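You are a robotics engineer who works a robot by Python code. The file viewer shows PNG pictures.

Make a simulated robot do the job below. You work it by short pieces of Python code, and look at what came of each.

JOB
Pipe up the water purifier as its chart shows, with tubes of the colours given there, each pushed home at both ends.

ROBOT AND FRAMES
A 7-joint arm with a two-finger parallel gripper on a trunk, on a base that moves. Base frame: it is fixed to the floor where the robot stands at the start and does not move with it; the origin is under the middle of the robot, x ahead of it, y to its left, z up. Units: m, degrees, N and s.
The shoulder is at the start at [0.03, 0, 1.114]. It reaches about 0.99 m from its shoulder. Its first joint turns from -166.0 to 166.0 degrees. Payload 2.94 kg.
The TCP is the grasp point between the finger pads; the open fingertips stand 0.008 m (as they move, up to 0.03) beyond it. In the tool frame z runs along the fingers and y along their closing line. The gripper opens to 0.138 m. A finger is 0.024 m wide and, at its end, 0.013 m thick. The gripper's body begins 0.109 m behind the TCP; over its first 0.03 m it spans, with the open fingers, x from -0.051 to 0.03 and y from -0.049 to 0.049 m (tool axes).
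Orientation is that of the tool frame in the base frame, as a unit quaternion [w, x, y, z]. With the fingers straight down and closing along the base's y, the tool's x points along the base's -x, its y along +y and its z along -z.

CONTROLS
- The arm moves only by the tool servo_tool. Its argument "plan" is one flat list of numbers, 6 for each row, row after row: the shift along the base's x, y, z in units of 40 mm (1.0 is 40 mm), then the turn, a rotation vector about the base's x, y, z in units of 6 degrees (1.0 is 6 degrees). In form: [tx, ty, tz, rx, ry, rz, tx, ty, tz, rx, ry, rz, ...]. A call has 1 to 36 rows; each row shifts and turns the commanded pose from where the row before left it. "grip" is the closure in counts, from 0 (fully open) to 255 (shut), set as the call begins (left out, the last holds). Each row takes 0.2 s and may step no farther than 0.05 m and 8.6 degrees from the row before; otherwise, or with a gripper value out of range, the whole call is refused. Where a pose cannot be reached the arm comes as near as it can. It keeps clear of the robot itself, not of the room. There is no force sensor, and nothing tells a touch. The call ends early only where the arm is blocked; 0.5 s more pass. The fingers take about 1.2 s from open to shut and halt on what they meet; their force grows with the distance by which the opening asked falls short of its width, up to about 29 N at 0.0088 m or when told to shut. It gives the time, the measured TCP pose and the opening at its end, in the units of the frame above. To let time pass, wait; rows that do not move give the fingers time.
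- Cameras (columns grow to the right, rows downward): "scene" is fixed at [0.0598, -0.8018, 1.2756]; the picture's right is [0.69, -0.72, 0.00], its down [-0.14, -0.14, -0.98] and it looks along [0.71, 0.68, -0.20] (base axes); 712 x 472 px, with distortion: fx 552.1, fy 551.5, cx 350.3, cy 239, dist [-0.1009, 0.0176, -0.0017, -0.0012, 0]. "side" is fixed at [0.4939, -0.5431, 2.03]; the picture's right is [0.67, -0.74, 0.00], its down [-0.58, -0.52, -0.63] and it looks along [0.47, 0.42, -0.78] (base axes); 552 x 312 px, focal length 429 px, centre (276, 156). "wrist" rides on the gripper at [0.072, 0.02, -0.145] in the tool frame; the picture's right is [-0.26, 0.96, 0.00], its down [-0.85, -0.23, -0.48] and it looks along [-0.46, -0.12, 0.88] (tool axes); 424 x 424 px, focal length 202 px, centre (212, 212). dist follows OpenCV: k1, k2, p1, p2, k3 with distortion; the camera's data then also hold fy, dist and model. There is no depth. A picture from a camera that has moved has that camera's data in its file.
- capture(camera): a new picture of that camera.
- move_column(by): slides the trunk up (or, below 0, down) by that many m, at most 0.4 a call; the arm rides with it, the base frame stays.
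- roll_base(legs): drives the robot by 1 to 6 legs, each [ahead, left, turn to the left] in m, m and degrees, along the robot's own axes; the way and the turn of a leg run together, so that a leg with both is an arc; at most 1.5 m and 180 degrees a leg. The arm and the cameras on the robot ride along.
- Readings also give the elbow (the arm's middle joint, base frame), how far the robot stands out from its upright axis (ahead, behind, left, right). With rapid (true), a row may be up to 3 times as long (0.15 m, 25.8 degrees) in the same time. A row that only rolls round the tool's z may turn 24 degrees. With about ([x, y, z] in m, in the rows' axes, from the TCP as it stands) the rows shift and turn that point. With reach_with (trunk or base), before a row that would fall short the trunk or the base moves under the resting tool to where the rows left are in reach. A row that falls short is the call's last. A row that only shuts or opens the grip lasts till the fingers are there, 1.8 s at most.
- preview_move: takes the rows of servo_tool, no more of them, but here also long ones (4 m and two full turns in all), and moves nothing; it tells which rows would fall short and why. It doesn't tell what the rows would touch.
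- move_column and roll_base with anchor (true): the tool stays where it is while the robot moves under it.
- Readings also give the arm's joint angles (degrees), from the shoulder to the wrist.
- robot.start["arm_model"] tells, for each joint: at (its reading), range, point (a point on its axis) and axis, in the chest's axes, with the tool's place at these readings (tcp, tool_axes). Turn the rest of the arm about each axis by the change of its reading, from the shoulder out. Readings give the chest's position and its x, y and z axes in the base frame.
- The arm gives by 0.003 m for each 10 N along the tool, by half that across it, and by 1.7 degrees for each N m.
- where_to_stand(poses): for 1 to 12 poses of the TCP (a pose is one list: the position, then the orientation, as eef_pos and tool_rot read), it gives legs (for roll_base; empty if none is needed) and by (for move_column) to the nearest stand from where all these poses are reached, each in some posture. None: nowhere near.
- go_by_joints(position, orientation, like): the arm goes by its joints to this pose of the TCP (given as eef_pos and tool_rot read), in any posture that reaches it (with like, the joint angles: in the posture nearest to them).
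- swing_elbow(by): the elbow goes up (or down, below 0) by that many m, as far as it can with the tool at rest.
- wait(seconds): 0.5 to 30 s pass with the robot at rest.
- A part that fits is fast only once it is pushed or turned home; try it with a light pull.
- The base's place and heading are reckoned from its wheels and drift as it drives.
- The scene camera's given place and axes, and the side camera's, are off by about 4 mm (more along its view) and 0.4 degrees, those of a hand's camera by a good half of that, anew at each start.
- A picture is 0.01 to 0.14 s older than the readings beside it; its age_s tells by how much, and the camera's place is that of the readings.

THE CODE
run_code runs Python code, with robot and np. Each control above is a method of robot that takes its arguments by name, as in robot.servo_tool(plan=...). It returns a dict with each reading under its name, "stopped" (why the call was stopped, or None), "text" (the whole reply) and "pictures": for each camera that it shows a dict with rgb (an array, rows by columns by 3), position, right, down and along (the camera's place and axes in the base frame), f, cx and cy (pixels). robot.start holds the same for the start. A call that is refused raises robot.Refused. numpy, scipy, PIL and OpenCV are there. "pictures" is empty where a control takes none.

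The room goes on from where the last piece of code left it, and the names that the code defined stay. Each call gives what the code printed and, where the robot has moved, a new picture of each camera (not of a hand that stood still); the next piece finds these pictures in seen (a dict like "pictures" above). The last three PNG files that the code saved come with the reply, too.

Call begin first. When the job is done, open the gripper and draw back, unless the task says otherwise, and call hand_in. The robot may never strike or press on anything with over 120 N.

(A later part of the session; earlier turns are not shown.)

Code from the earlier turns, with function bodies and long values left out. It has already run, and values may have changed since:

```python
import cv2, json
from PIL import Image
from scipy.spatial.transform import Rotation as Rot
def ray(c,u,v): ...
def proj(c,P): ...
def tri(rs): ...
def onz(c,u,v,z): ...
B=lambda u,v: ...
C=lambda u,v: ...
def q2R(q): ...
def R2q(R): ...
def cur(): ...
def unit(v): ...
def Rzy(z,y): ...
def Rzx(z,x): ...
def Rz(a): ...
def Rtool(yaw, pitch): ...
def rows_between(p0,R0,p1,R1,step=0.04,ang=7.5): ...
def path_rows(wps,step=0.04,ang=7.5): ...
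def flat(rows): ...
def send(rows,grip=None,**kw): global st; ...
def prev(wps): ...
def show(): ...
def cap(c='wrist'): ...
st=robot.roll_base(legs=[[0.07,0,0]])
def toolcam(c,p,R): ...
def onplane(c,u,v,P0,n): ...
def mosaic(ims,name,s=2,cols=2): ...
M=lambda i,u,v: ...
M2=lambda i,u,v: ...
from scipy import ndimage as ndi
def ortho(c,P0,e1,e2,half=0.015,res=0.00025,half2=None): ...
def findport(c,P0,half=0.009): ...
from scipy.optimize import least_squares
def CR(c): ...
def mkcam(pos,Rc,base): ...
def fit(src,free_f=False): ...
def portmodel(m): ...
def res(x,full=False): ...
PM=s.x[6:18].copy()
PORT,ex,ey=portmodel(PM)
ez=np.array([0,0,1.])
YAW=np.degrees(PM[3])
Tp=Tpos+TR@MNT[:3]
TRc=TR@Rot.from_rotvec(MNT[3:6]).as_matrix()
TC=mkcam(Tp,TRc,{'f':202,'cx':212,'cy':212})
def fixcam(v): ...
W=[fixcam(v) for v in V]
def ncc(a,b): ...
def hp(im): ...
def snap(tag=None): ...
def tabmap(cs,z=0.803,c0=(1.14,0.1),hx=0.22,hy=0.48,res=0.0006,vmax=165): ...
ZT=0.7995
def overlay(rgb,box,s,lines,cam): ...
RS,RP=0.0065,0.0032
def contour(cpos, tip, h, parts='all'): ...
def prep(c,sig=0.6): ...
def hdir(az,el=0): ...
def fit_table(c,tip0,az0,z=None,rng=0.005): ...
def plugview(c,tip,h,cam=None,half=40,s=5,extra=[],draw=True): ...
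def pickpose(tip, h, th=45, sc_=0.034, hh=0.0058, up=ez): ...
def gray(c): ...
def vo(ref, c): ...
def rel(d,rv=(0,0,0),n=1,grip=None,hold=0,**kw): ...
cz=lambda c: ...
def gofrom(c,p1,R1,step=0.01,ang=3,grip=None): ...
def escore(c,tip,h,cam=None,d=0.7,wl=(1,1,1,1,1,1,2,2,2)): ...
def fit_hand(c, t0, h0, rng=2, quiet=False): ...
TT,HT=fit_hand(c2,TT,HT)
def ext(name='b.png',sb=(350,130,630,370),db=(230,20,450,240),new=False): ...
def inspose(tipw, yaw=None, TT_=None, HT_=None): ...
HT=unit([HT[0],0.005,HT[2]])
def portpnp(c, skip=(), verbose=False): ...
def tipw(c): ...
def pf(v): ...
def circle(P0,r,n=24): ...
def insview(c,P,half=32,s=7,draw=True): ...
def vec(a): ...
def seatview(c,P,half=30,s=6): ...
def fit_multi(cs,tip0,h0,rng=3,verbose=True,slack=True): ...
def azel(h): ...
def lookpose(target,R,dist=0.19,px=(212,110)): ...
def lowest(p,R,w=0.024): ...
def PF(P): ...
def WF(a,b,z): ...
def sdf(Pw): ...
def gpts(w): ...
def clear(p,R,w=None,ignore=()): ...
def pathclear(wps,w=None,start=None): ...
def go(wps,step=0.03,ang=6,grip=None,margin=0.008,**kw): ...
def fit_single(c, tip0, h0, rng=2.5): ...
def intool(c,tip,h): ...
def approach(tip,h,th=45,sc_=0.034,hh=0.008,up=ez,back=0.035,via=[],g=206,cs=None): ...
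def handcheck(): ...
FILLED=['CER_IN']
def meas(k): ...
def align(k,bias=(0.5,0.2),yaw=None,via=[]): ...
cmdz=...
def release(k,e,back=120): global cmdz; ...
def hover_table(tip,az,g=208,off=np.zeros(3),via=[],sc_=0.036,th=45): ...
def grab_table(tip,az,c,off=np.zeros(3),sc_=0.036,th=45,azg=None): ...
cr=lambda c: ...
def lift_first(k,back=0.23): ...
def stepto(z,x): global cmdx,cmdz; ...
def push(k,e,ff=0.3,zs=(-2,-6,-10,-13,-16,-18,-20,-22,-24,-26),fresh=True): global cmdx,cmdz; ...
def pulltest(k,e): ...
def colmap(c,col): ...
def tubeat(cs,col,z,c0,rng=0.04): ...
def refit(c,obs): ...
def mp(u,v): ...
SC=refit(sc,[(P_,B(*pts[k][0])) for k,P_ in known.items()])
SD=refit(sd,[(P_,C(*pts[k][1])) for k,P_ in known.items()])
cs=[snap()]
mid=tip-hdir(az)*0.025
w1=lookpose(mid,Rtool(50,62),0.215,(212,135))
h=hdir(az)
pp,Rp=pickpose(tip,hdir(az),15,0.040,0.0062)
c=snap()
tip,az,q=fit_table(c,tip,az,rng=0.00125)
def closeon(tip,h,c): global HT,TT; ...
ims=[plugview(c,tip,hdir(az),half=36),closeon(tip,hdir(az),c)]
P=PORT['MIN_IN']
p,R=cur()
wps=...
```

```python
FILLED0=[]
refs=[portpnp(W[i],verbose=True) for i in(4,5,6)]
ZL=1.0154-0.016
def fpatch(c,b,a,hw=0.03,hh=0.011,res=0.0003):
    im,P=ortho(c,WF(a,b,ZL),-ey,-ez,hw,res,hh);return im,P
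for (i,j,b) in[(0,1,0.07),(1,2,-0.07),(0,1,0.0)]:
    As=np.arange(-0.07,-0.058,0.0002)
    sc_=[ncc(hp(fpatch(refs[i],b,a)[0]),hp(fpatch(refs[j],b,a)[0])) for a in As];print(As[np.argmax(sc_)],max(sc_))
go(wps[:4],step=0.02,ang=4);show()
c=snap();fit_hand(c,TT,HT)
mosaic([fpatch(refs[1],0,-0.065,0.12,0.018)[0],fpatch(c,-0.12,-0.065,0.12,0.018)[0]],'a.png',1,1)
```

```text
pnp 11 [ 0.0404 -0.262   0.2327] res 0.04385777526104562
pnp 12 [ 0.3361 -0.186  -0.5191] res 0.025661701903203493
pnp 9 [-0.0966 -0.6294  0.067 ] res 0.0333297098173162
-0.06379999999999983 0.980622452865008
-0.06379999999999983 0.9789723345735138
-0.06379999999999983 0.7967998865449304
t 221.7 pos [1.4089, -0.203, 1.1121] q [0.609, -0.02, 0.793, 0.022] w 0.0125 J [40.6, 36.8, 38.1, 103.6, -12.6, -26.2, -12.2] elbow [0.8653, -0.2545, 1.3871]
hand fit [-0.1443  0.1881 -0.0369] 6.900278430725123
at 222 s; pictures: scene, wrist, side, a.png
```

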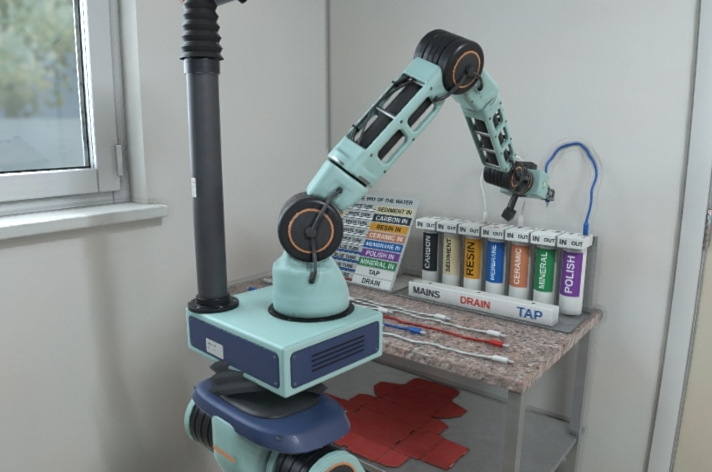

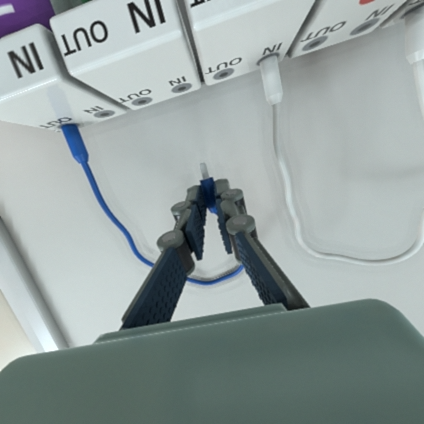

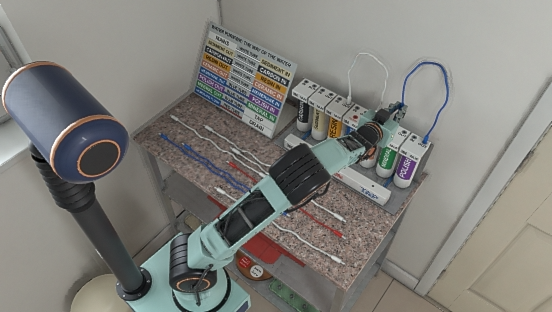

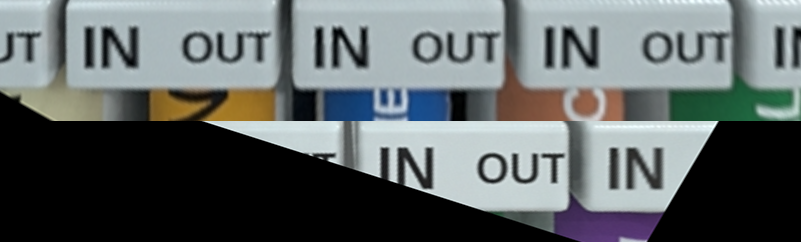

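```python
AF=-0.0638;ZLc=ZL+0.004;RESL=0.0002
def lpatch(c,b,hw,hh):
    im,P=ortho(c,WF(AF,b,ZLc),-ey,-ez,hw,RESL,hh);uv=proj(c,P[[0,0,-1,-1],[0,-1,0,-1]])
    ok=(uv.min()>1)and(uv[:,0].max()<422)and(uv[:,1].max()<300)
    return ndi.gaussian_filter(im.mean(2).astype(np.float32),1.5),ok
TPL={0.0175:lpatch(refs[1],0.0175,0.011,0.008)[0],-0.0165:lpatch(refs[1],-0.0165,0.014,0.0066)[0]}
def findlabels(c):
    X=[];U=[]
    for i in range(7):
        for b0,T in TPL.items():
            b=PM[4]*(3-i)+b0;P0=WF(AF,b,ZLc);d=P0-c['position']
            if d@c['along']<0.03 or unit(d)@ex<0.45:continue
            hh,hw=(T.shape[0]-1)/2*RESL,(T.shape[1]-1)/2*RESL
            if not lpatch(c,b,hw,hh)[1]:continue
            im,_=lpatch(c,b,hw+0.004,hh+0.004)
            r_=cv2.matchTemplate(im,T,cv2.TM_CCOEFF_NORMED);iy,ix=np.unravel_index(r_.argmax(),r_.shape)
            if r_.max()<0.85 or not(0<iy<r_.shape[0]-1 and 0<ix<r_.shape[1]-1):continue
            sub=lambda a,b_,c_:(a-c_)/(2*(a-2*b_+c_))
            dx=ix+sub(*r_[iy,ix-1:ix+2])-(r_.shape[1]-1)/2;dy=iy+sub(*r_[iy-1:iy+2,ix])-(r_.shape[0]-1)/2
            X.append(P0);U.append(proj(c,P0-ey*dx*RESL-ez*dy*RESL)[0])
    return X,U
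def portpnp(c,skip=(),verbose=False,labels=True,rings=True):
    cam=c
    for it in range(2):
        X=[];U=[]
        for k,P0 in PORT.items():
            if k in skip or not rings:continue
            d=unit(P0-cam['position'])
            if d[2]>-0.28:continue
            f=findport(cam,P0,half=0.008)
            if f is None:continue
            if f[2]>18 and 20<f[3]<62 and f[4]<0.3*f[2] and np.linalg.norm(f[1]-P0)<0.0045:X.append(P0);U.append(f[0])
        nr=len(X)
        if labels:
            X2,U2=findlabels(cam);X+=X2;U+=U2
        if not X:print('no features');return c
        X=np.array(X);U=np.array(U)
        def mk(x):
            R=Rot.from_rotvec(x[3:]).as_matrix()@c['R'];p=c['p']+x[:3]
            o=mkcam(p+R@Tp,R@TRc,c);o['p'],o['R']=p,R;return o
        s_=least_squares(lambda x:np.r_[(proj(mk(x),X)-U).ravel()/0.15,x[:3]/0.0008,x[3:]/0.0015],np.zeros(6),loss='soft_l1',x_scale=1e-3)
        cam=mk(s_.x)
    if verbose:print('pnp',nr,len(X)-nr,s_.x[:3]*1000,'res',np.median(abs(s_.fun[:-6]))*0.15)
    return cam
sk=FILLED+['MIN_IN']
for kw in(dict(labels=False),dict(rings=False),{}):print(pf(tipw(portpnp(c,sk,True,**kw))-P))
go([inspose(P+[0,0,0.03])],step=0.01);c=snap()
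for kw in(dict(labels=False),dict(rings=False),{}):print(pf(tipw(portpnp(c,sk,True,**kw))-P))
c,e,ims=align('MIN_IN',bias=(0.3,0.2));portpnp(W[-1],sk,True);mosaic(ims,'a.png',1,3)
```

```text
pnp 5 0 [-0.8238  0.1849 -0.2619] res 0.027339630530214265
[ 0.7868 -0.3631 60.5486]
pnp 0 2 [-0.6192 -0.0316 -0.371 ] res 0.014130095935769305
[ 0.9815 -0.5687 60.442 ]
pnp 5 2 [-0.8569  0.1868 -0.2829] res 0.03812572438810946
[ 0.7666 -0.3591 60.5367]
no features
[ 0.9456 -1.1725 29.4685]
pnp 0 5 [-0.3045  0.7038  0.0202] res 0.012472831557019504
[ 0.6807 -0.4552 29.4868]
pnp 0 5 [-0.3045  0.7038  0.0202] res 0.012472831557019504
[ 0.6807 -0.4552 29.4868]
hover [-0.4454  0.7666 12.2104] [-0.0019  0.0032 -1.    ]
near [0.2879 0.0927 3.6199]
pnp 0 6 [-0.2207  0.1108  0.105 ] res 0.019873012225701814
at 225 s; pictures: scene, wrist, side, a.png
```

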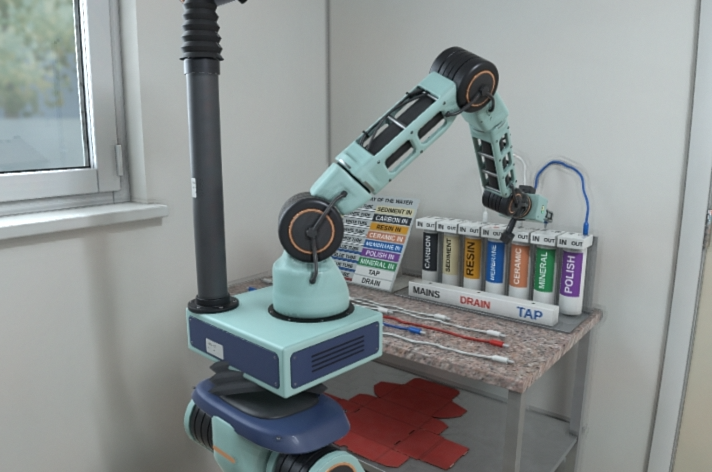

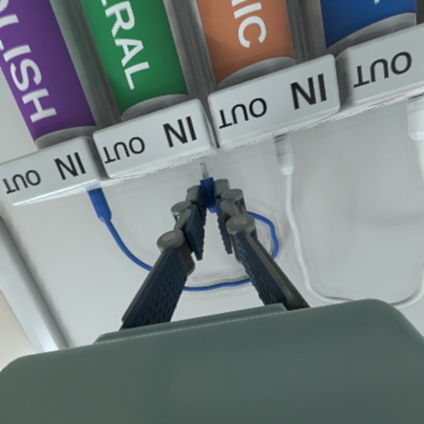

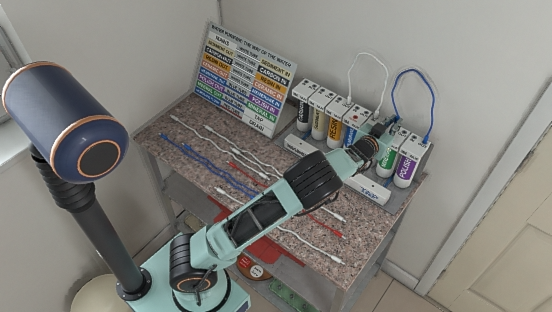

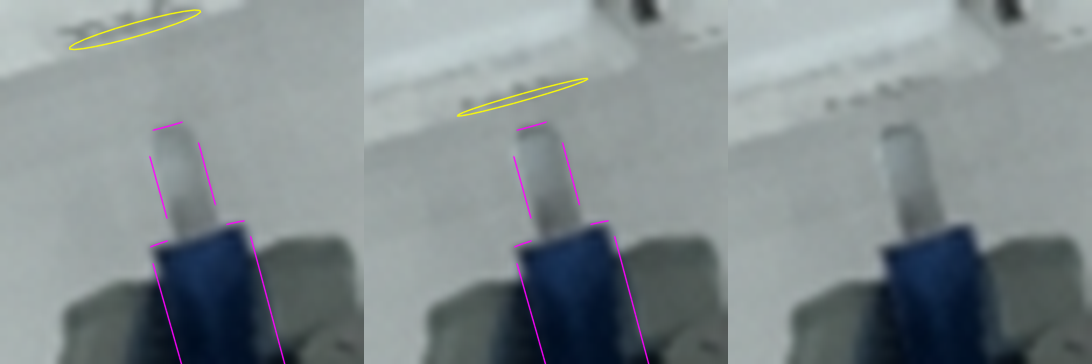

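```python
c,e,im2,ok=push('MIN_IN',e,ff=0.12)
if ok:
    c,e,ok=pulltest('MIN_IN',e);im2.append(insview(c,PORT['MIN_IN'],20,6,draw=False))
print(ok);mosaic(im2,'b.png',1,6)
```

```text
cmd -2 0.0 [ 0.4 -0.1 -0.8] [-0.002  0.004] | cmd -6 0.0 [ 0.2 -0.1 -3.5] [-0.003  0.002] | cmd -10 -0.5 [ 0.1 -0.1 -7.9] [-0.001 -0.005] | cmd -13 -0.3 [ 0.1 -0.1 -8.3] [ 0.004 -0.006] | cmd -16 -0.6 [ 0.1 -0.1 -9.1] [ 0.011 -0.006] | cmd -18 -0.8 [ 0.1 -0.  -9.5] [ 0.014 -0.005] | cmd -20 -1.0 [  0.1  -0.  -10.3] [ 0.018 -0.006] | cmd -22 -1.1 [  0.1  -0.  -14.1] [ 0.013 -0.007] | cmd -24 -0.9 [  0.1  -0.  -14.5] [ 0.015 -0.007] | 
pull: cmd -10.5 [ -0.1   0.  -14.6]
True
at 231 s; pictures: scene, wrist, side, b.png
```

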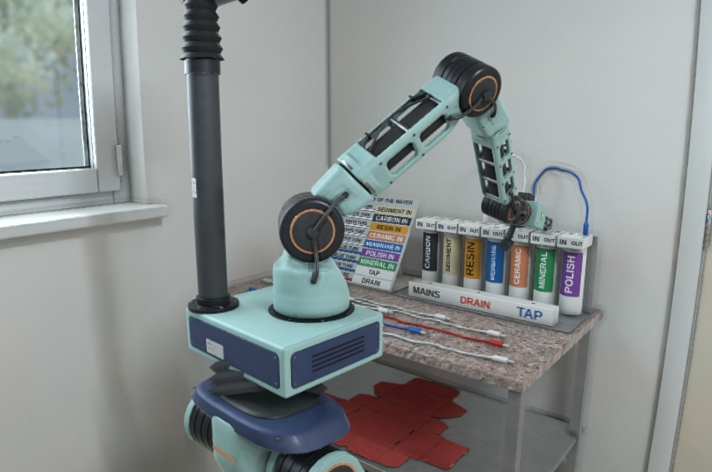

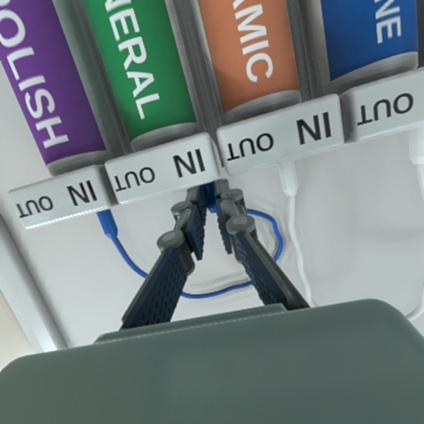

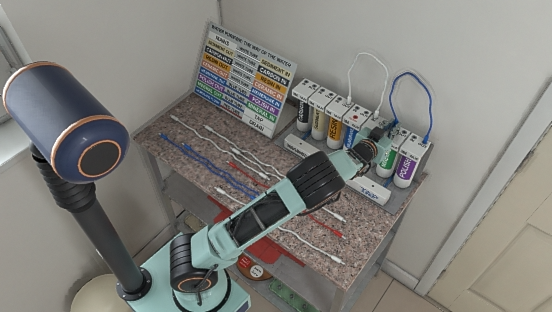

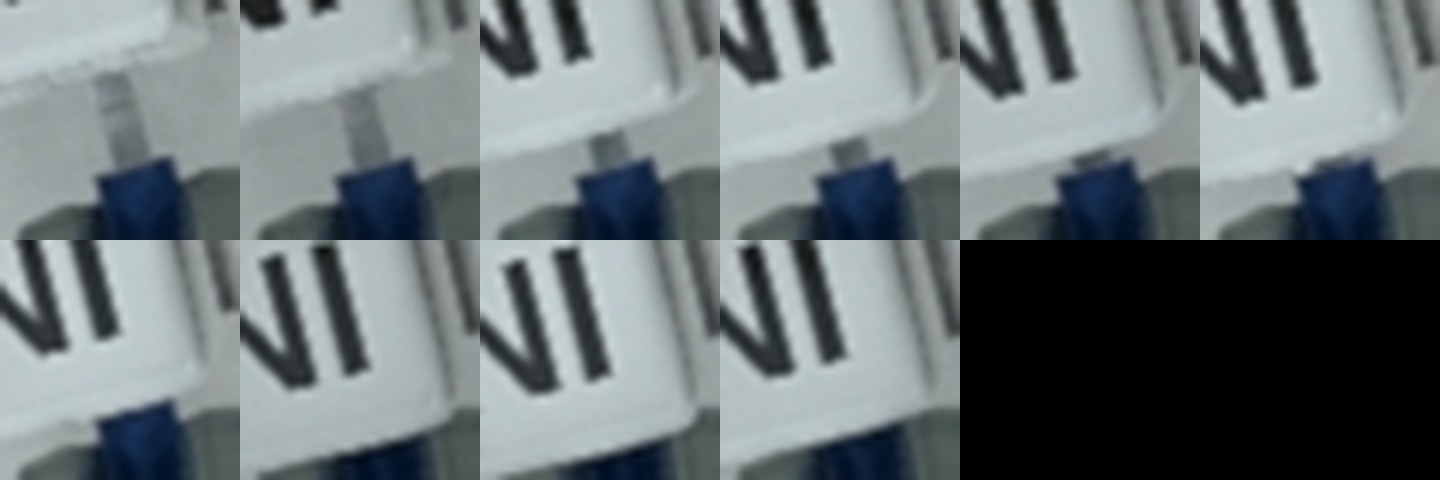

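```python
def release(k,e,back=120):
    rel(vec([0,0,e[2]-cmdz]),n=2)
    rel([0,0,0],grip=214)
    R=cur()[1];f=unit(R[:,2]*[1,1,0])
    rel(-f*0.03+[0,0,0.008],n=4)
    FILLED.append(k)
    P=PORT[k]
    if R[2,2]>-0.6: go([(P-ex*0.065+[0,0,0.06],Rtool(YAW,42))],step=0.015,ang=4,margin=0.004)
    c=portpnp(snap(),skip=FILLED);im=seatview(c,P)
    rel(-f*back*1e-3+[0,0,0.03],n=5)
    return im
i0=release('MIN_IN',e)
tip,az,c=hover_table([1.176,-0.082],-87,via=[([1.17,-0.05,1.0],Rtool(45,95))]);show()
mosaic([i0,plugview(c,tip,hdir(az),half=36)],'a.png',1,2)
```

```text
table fit [ 1.1766 -0.08    0.806 ] -86.37972092340324 9.236805161830778
t 244.3 pos [1.1744, -0.0325, 0.8529] q [0.266, 0.668, -0.637, 0.279] w 0.0253 J [-10.9, 59.6, 28.9, 84.1, -62.9, 84.2, -27.4] elbow [0.9882, -0.0445, 1.2694]
at 244 s; pictures: scene, wrist, side, a.png
```

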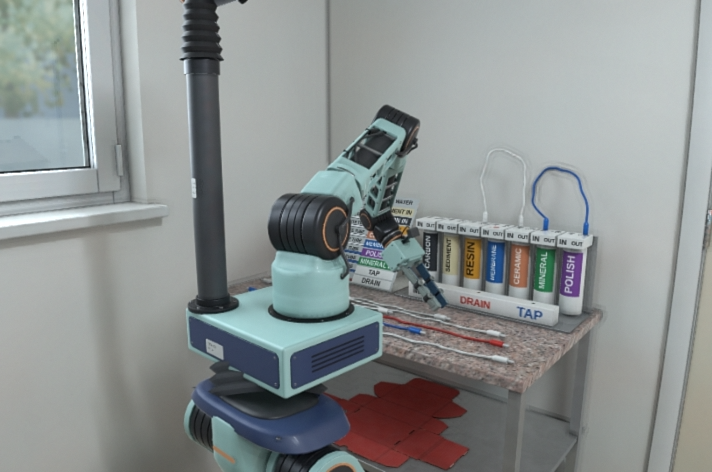

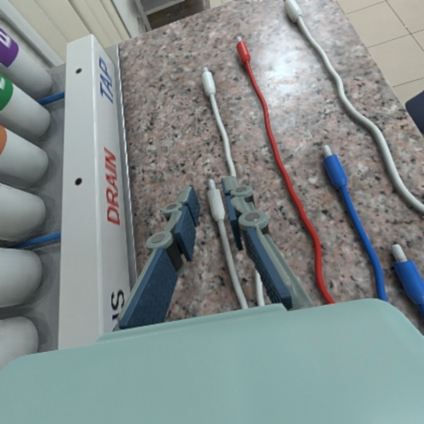

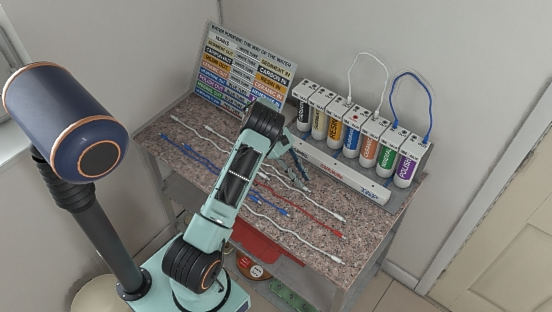

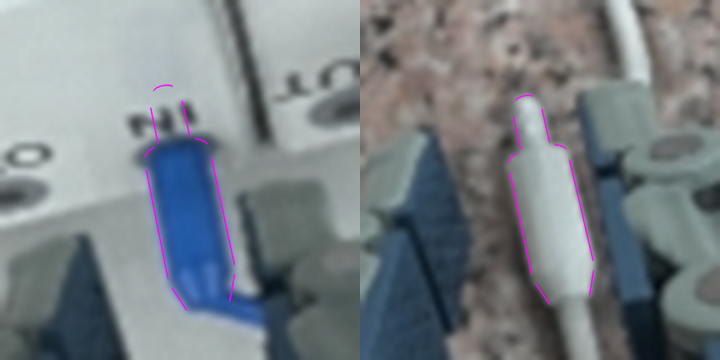

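```python
tip0=np.array([1.143,0.427,ZT+RS]);pp,Rp=pickpose(tip0,hdir(93),45,0.035)
via=[([1.15,0.0,0.95],Rtool(80,115)),([1.12,0.15,0.97],Rtool(0,95)),([1.12,0.3,0.95],Rtool(-60,110))]
print(prev(via+[(pp+[0,0,0.09],Rp),(pp,Rp)]))
tip,az,c=hover_table(tip0,93,via=via,sc_=0.035);show()
Image.fromarray(plugview(c,tip,hdir(az),half=36)).save('a.png')
```

```text
every row is in reach
table fit [1.1395 0.4266 0.806 ] 94.74699039704785 7.710518331813806
t 253.0 pos [1.1454, 0.3776, 0.8514] q [-0.275, 0.636, 0.672, 0.262] w 0.0253 J [-8.0, 63.8, 38.8, 82.8, 19.3, 23.7, 92.1] elbow [0.9979, -0.0532, 1.2494]
at 253 s; pictures: scene, wrist, side, a.png
```

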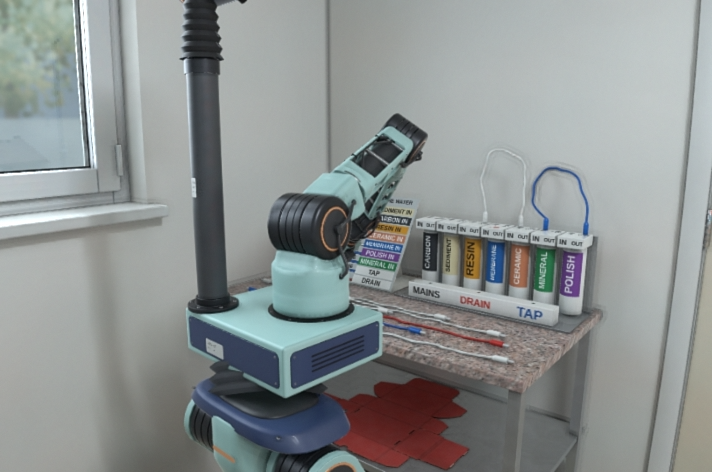

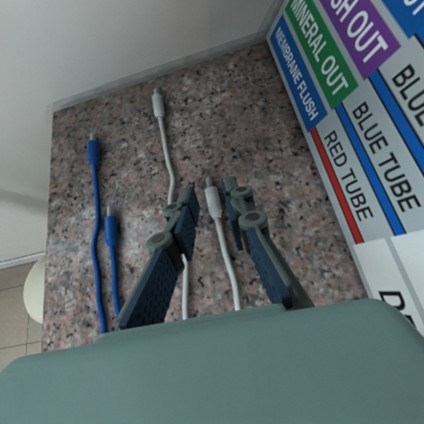

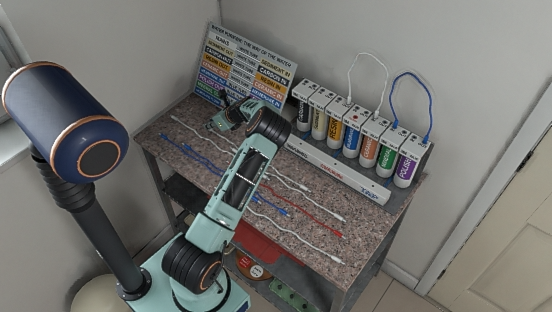

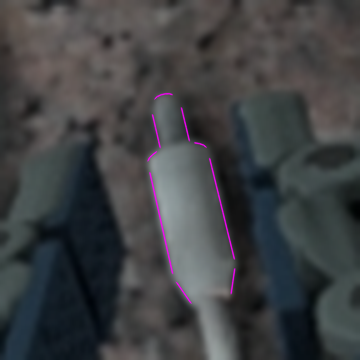

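```python
ims=grab_table(tip,az,c,sc_=0.035)
def lift_first(k,a=-0.22,db=-0.11):
    P=PORT[k];p,R=cur();yaw0=np.degrees(np.arctan2(-R[0,1],R[1,1]))
    pf_,Rf=inspose(P+[0,0,0.035]+ex*a+ey*db)
    sg=np.sign(yaw0)
    p1=p+[0,0.035*sg,0.11];p2=np.array([(p[0]+pf_[0])/2,(p1[1]+0.07*sg+pf_[1])/2,1.05])
    p3=(p2+pf_)/2+[0,0,0.005]
    wps=[(p1,Rtool(yaw0,132)),(p2,Rtool(yaw0,100)),(p3,Rtool((yaw0+YAW)/2,70)),(pf_,Rf)]
    print(prev(wps));go(wps,step=0.025,ang=4.5);show()
lift_first('CAR_IN',a=-0.2,db=0.11)
ims.append(handcheck());mosaic(ims,'a.png',1,4)
ext(new=True,sb=(330,130,610,370),db=(190,20,410,240))
```

```text
(0.07651823215738741, 'chart', 60)
near [0.013  0.0001 0.0538] corner 0.005544387247093163
down (array([0.0172, 0.0009, 0.0502]), array([ 0.7067, -0.0049,  0.7074])) corner 0.00010112540994244856
width 0.0137
hand fit [ 0.1002 -0.4466  0.1456] 6.972587429641352
[ 0.0173 -0.0004  0.0503] [ 0.7067 -0.0099  0.7074]
corner closed 0.0001022682776532502
hand fit [-0.19    0.0389  0.2463] 5.792906200110034
width 0.0137
every row is in reach
t 265.5 pos [1.184, 0.2453, 1.1006] q [0.381, -0.028, 0.924, 0.021] w 0.0137 J [-36.3, 20.5, 13.8, 100.4, -60.0, 39.4, 85.8] elbow [0.7948, -0.0194, 1.4401]
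hand fit [-0.4551  0.0846  0.1249] 6.381568553417231
width 0.0137
at 266 s; pictures: scene, wrist, side, a.png, b.png
```

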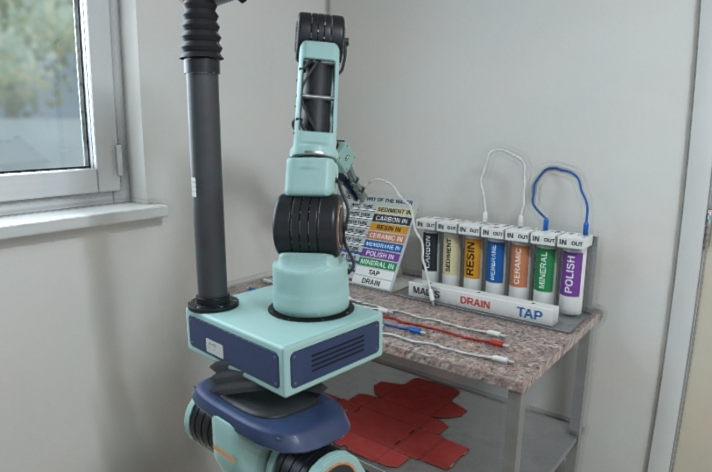

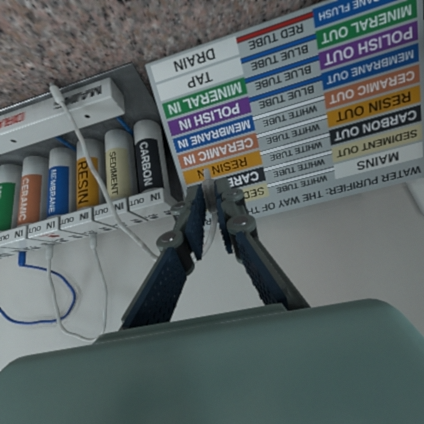

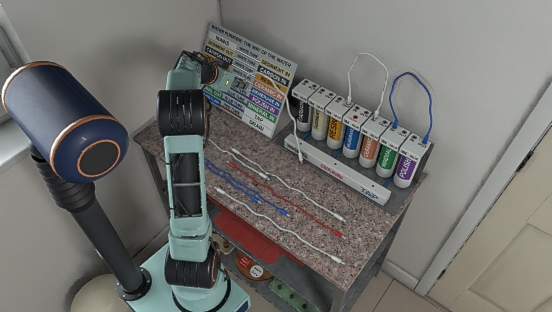

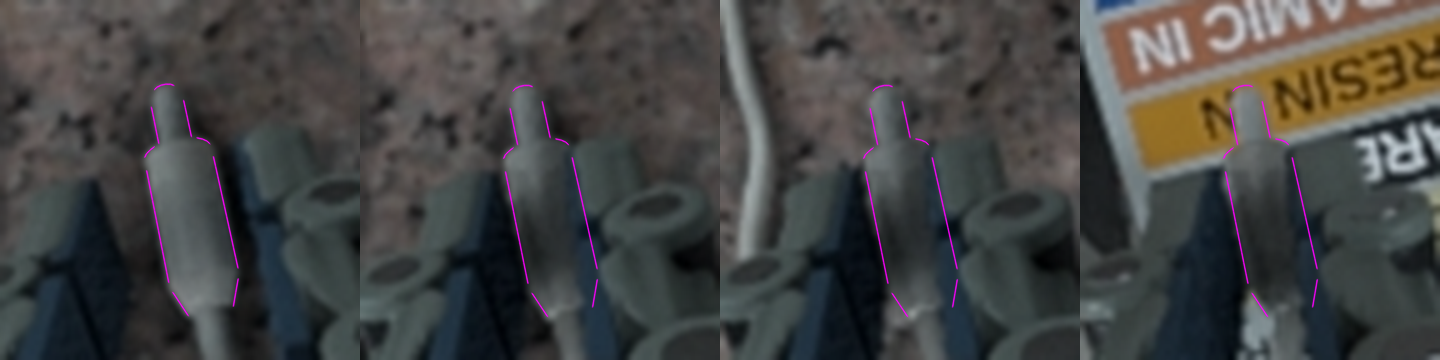

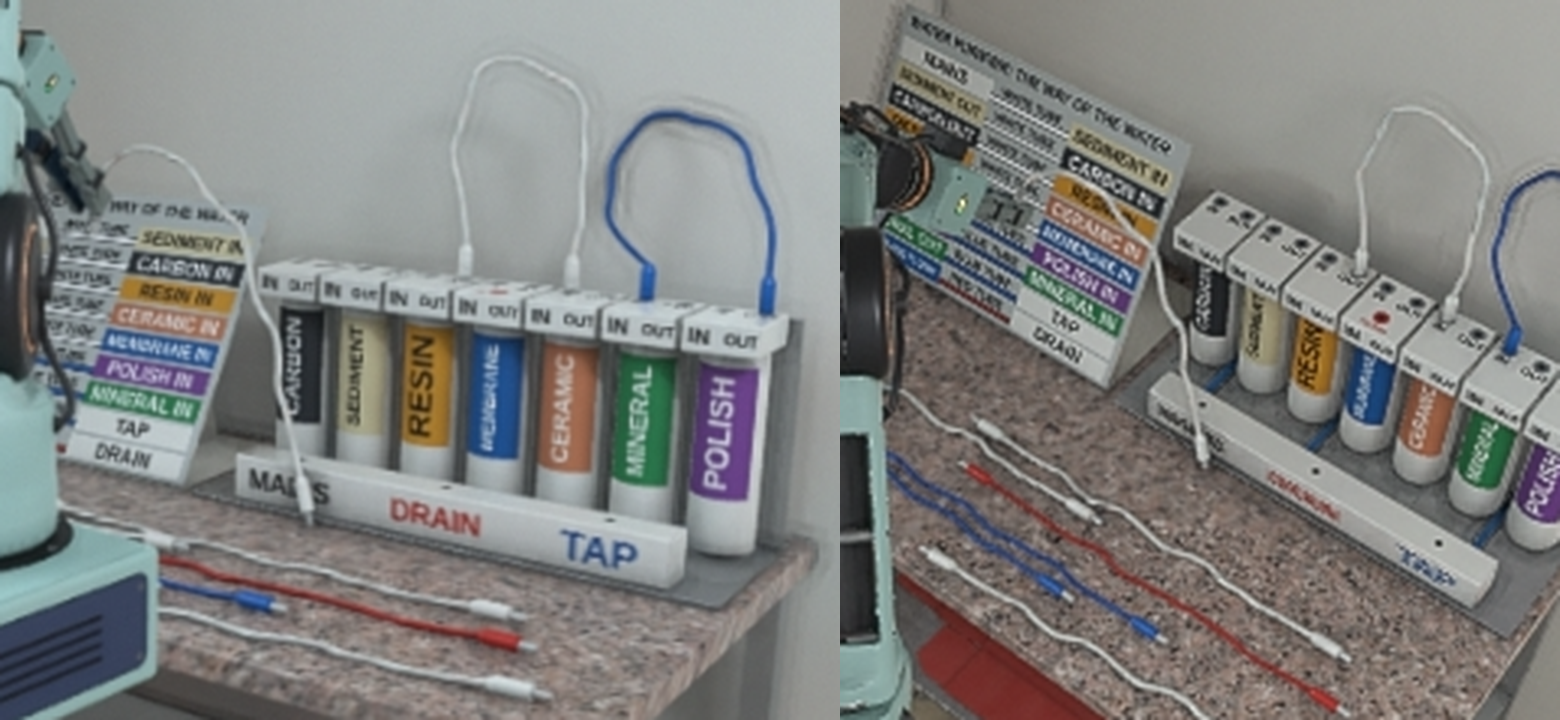

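```python
print(PF(tri([ray(SC,330+309/3-.5,130+527/3-.5),ray(SD,190+(1205-840)/3.273-.5,20+469/3.273-.5)])[0]))
rel(vec([-90,0,0]),n=8,hold=2)
ext(new=True,sb=(330,130,610,370),db=(190,20,410,240))
```

```text
[[-0.1645  0.1147  0.8003]]
at 268 s; pictures: scene, wrist, side, b.png
```

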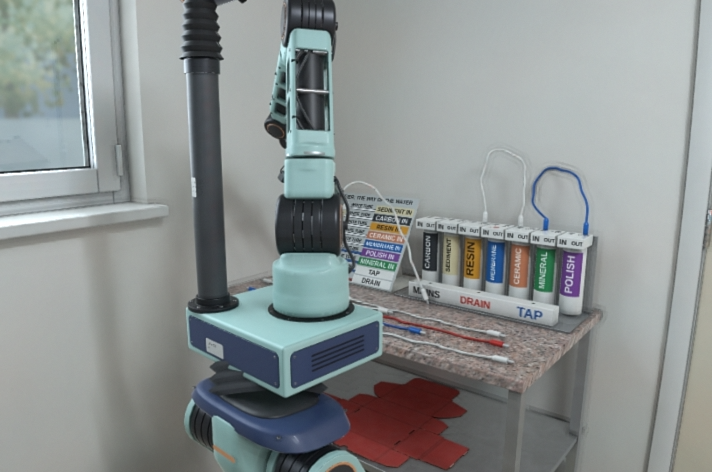

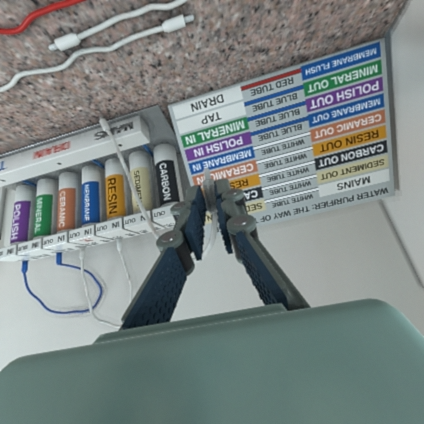

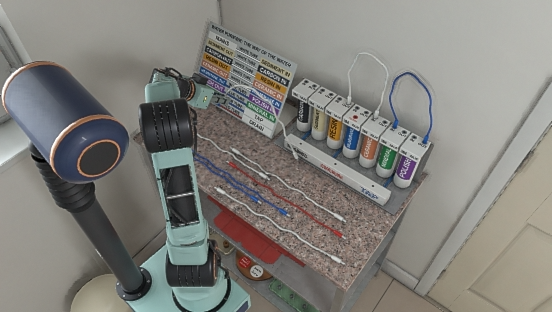

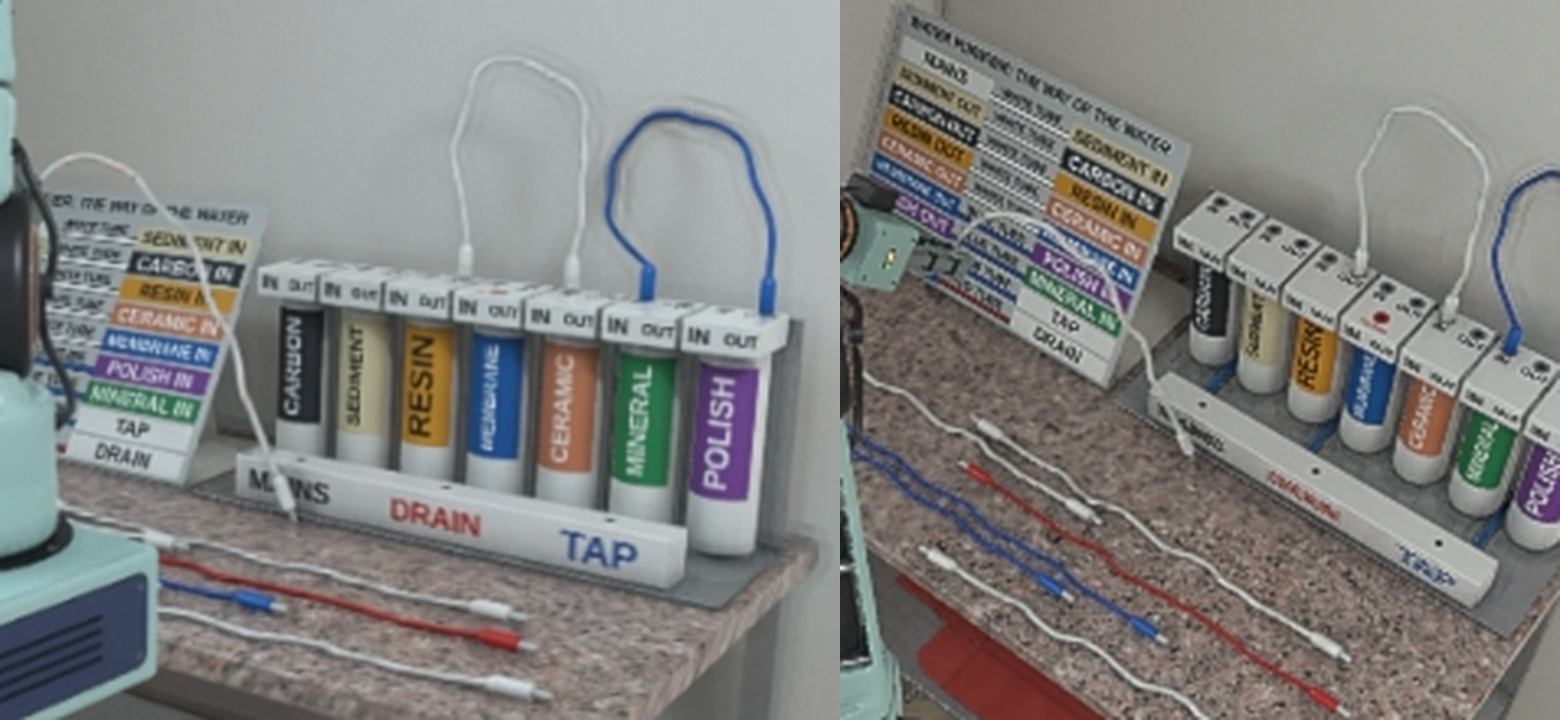

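```python
rel(vec([-20,-20,55]),n=6,hold=8);show()
ext(new=True,sb=(330,130,610,370),db=(190,20,410,240))
```

```text
t 270.8 pos [1.0754, 0.2189, 1.1544] q [0.38, -0.028, 0.924, 0.015] w 0.0137 J [-40.7, 4.0, 16.7, 112.1, -52.5, 46.6, 85.0] elbow [0.7063, -0.0721, 1.4715]
at 271 s; pictures: scene, wrist, side, b.png
```

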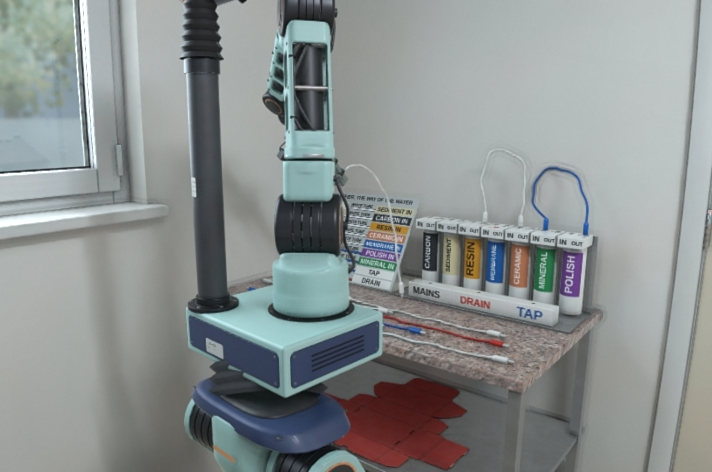

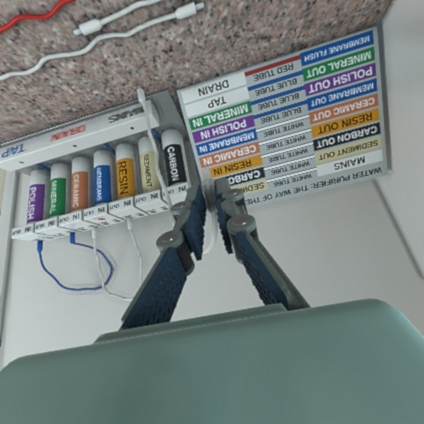

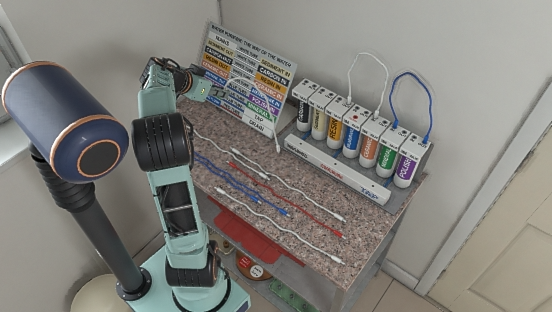

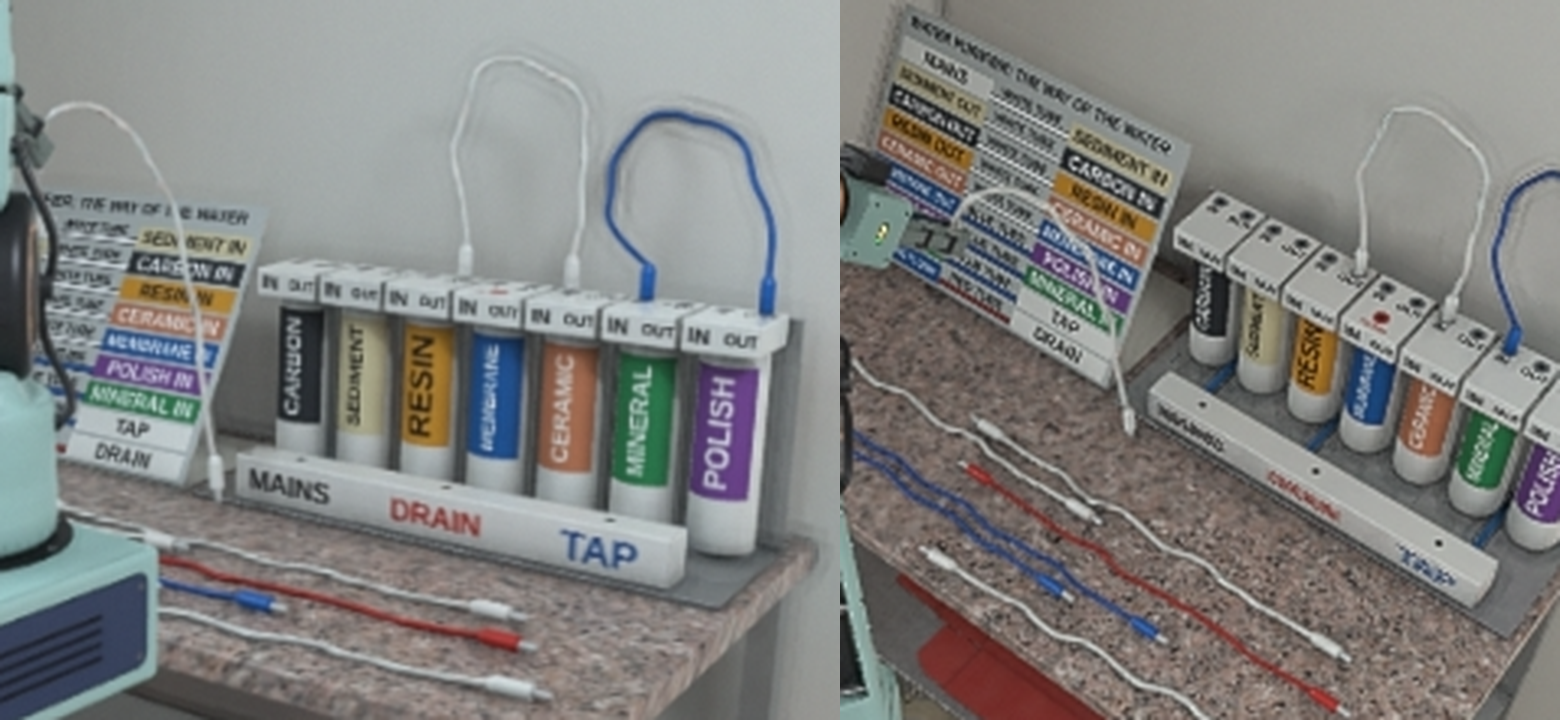

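```python
tp=PF(tri([ray(SC,330+220/3-.5,130+503/3-.5),ray(SD,190+(1133-840)/3.273-.5,20+438/3.273-.5)])[0])[0];print(tp,PF(cur()[0]+cur()[1]@TT))
rel(vec([(-0.24-tp[0])*1e3,(0.11-tp[1])*1e3,0]),n=8,hold=6)
dz=ZT-tp[2]-0.012
rel([0,0,dz],n=5)
zt=(cur()[0]+cur()[1]@TT)[2];print(zt)
go([inspose(WF(-0.29,0.31,1.07)),inspose(WF(-0.2,0.335,1.06)),inspose(WF(-0.11,0.30,1.055))],step=0.015)
ext(new=True,sb=(330,130,610,370),db=(190,20,410,240))
```

```text
[-0.1869  0.1984  0.8121] [[-0.3091  0.3175  1.1065]]
1.0842359190197262
at 285 s; pictures: scene, wrist, side, b.png
```

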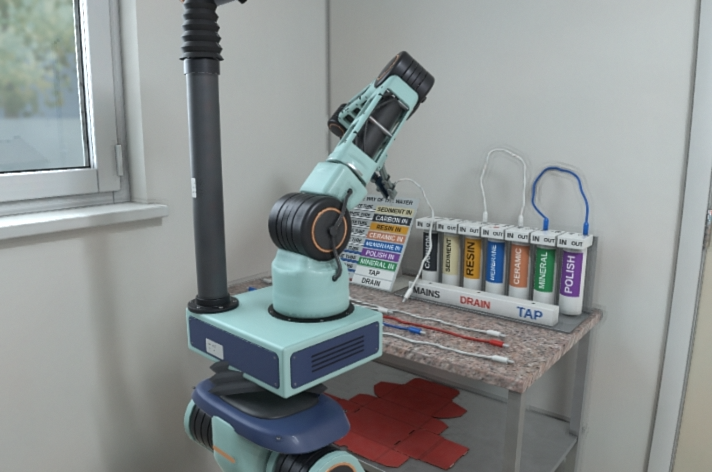

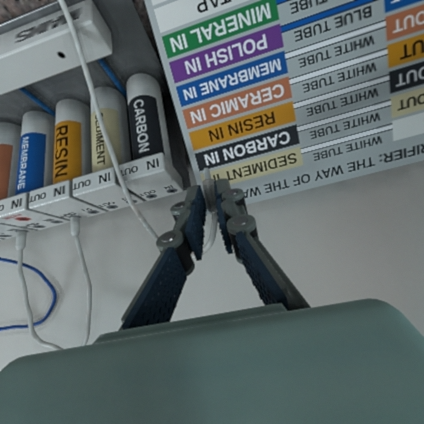

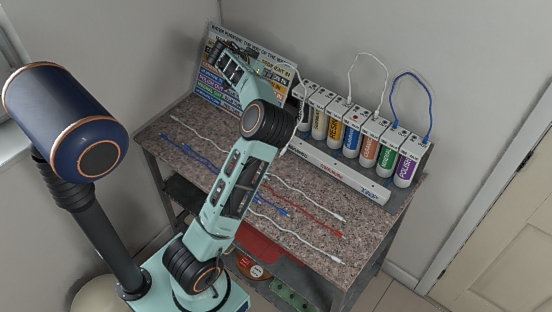

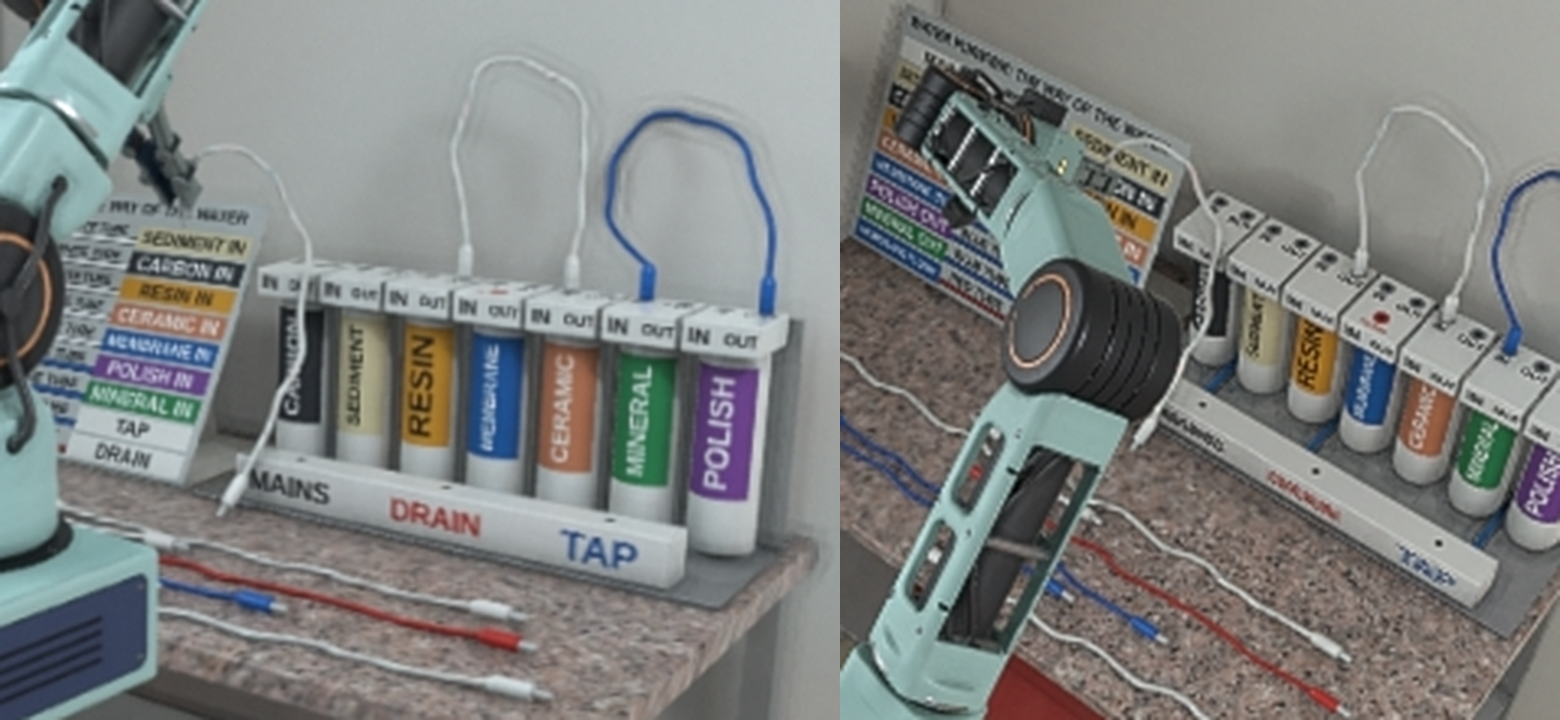

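```python
def insert(k,via=[],ff=0.25,bias=(0.3,0.2),yaw=None):
    c,e,ims=align(k,via=via,bias=bias,yaw=yaw)
    c,e,im2,ok=push(k,e,ff=ff)
    if ok:
        c,e,ok=pulltest(k,e);im2.append(insview(c,PORT[k],20,6,draw=False))
    print('OK' if ok else 'FAILED')
    ims=[cv2.resize(i,(240,240)) for i in ims[1:]]+im2[:2]+im2[-3:]
    mosaic(ims,'a.png',1,7)
    return e,ok
P=PORT['CAR_IN']
e,ok=insert('CAR_IN',via=[inspose(P+[0,0,0.035]-ex*0.06)])
```

```text
hover [-0.7785  2.0547 11.8309] [ 0.0014  0.0024 -1.    ]
near [0.8639 0.0186 3.8076]
cmd -2 0.0 [ 0.6 -0.  -1.7] [-0.004 -0.003] | cmd -6 0.0 [ 0.4 -0.3 -3.7] [-0.003 -0.004] | cmd -10 -0.9 [ 0.3 -0.3 -7.1] [ 0.003 -0.004] | cmd -13 -0.9 [ 0.3 -0.3 -8. ] [ 0.006 -0.003] | cmd -16 -1.4 [ 0.3 -0.3 -9.2] [ 0.013 -0.002] | cmd -18 -1.6 [ 0.3 -0.3 -9.7] [ 0.015 -0.002] | cmd -20 -2.0 [  0.4  -0.3 -10.1] [ 0.018 -0.003] | cmd -22 -2.4 [  0.1  -0.3 -13.9] [ 0.013 -0.003] | cmd -24 -1.9 [  0.   -0.3 -14. ] [ 0.016 -0.003] | 
pull: cmd -10.0 [ -0.5  -0.2 -14. ]
OK
at 297 s; pictures: scene, wrist, side, a.png
```

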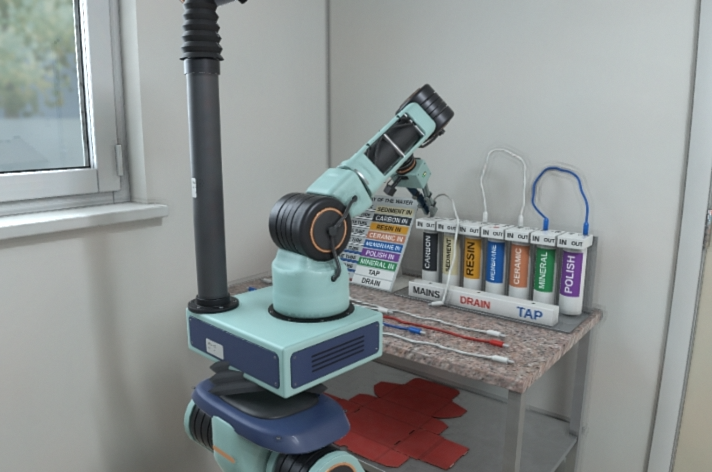

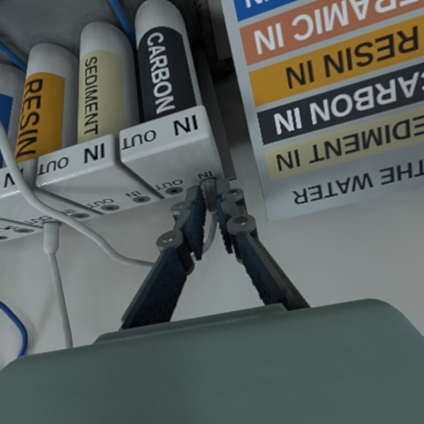

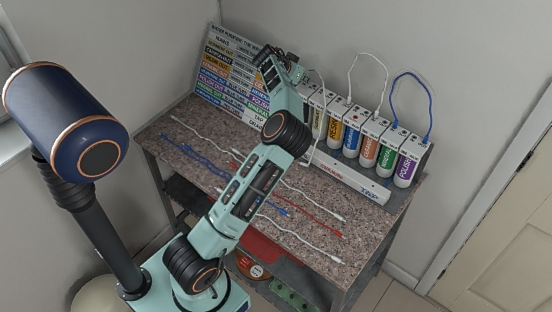

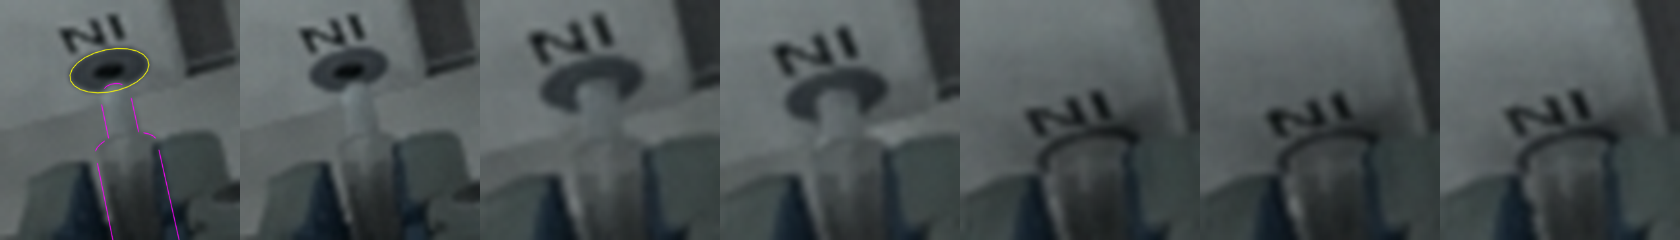

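```python
i0=release('CAR_IN',e)
def twoviews(mid,d=0.26):
    out=[]
    ws=[lookpose(mid,Rtool(YAW,68),d+0.01,(130,150)),lookpose(mid,Rtool(YAW,68),d,(310,130))]
    if cur()[0][1]<mid[1]:ws=ws[::-1]
    for w_ in ws:
        p=cur()[0];xx=min(p[0],w_[0][0]-0.03,1.2)
        go([([xx,p[1],max(p[2],0.92)],cur()[1] if p[2]<1.0 else Rtool(YAW,55)),([xx,w_[0][1],0.93],w_[1]),w_]);out.append(snap())
    return out
cs=twoviews(WF(-0.175,0.12,0.81))
mosaic([c['rgb'][60:310] for c in cs],'a.png',2,2);ext(new=True,sb=(370,170,590,340),db=(240,50,390,200))
```

```text
at 306 s; pictures: scene, wrist, side, a.png, b.png
```

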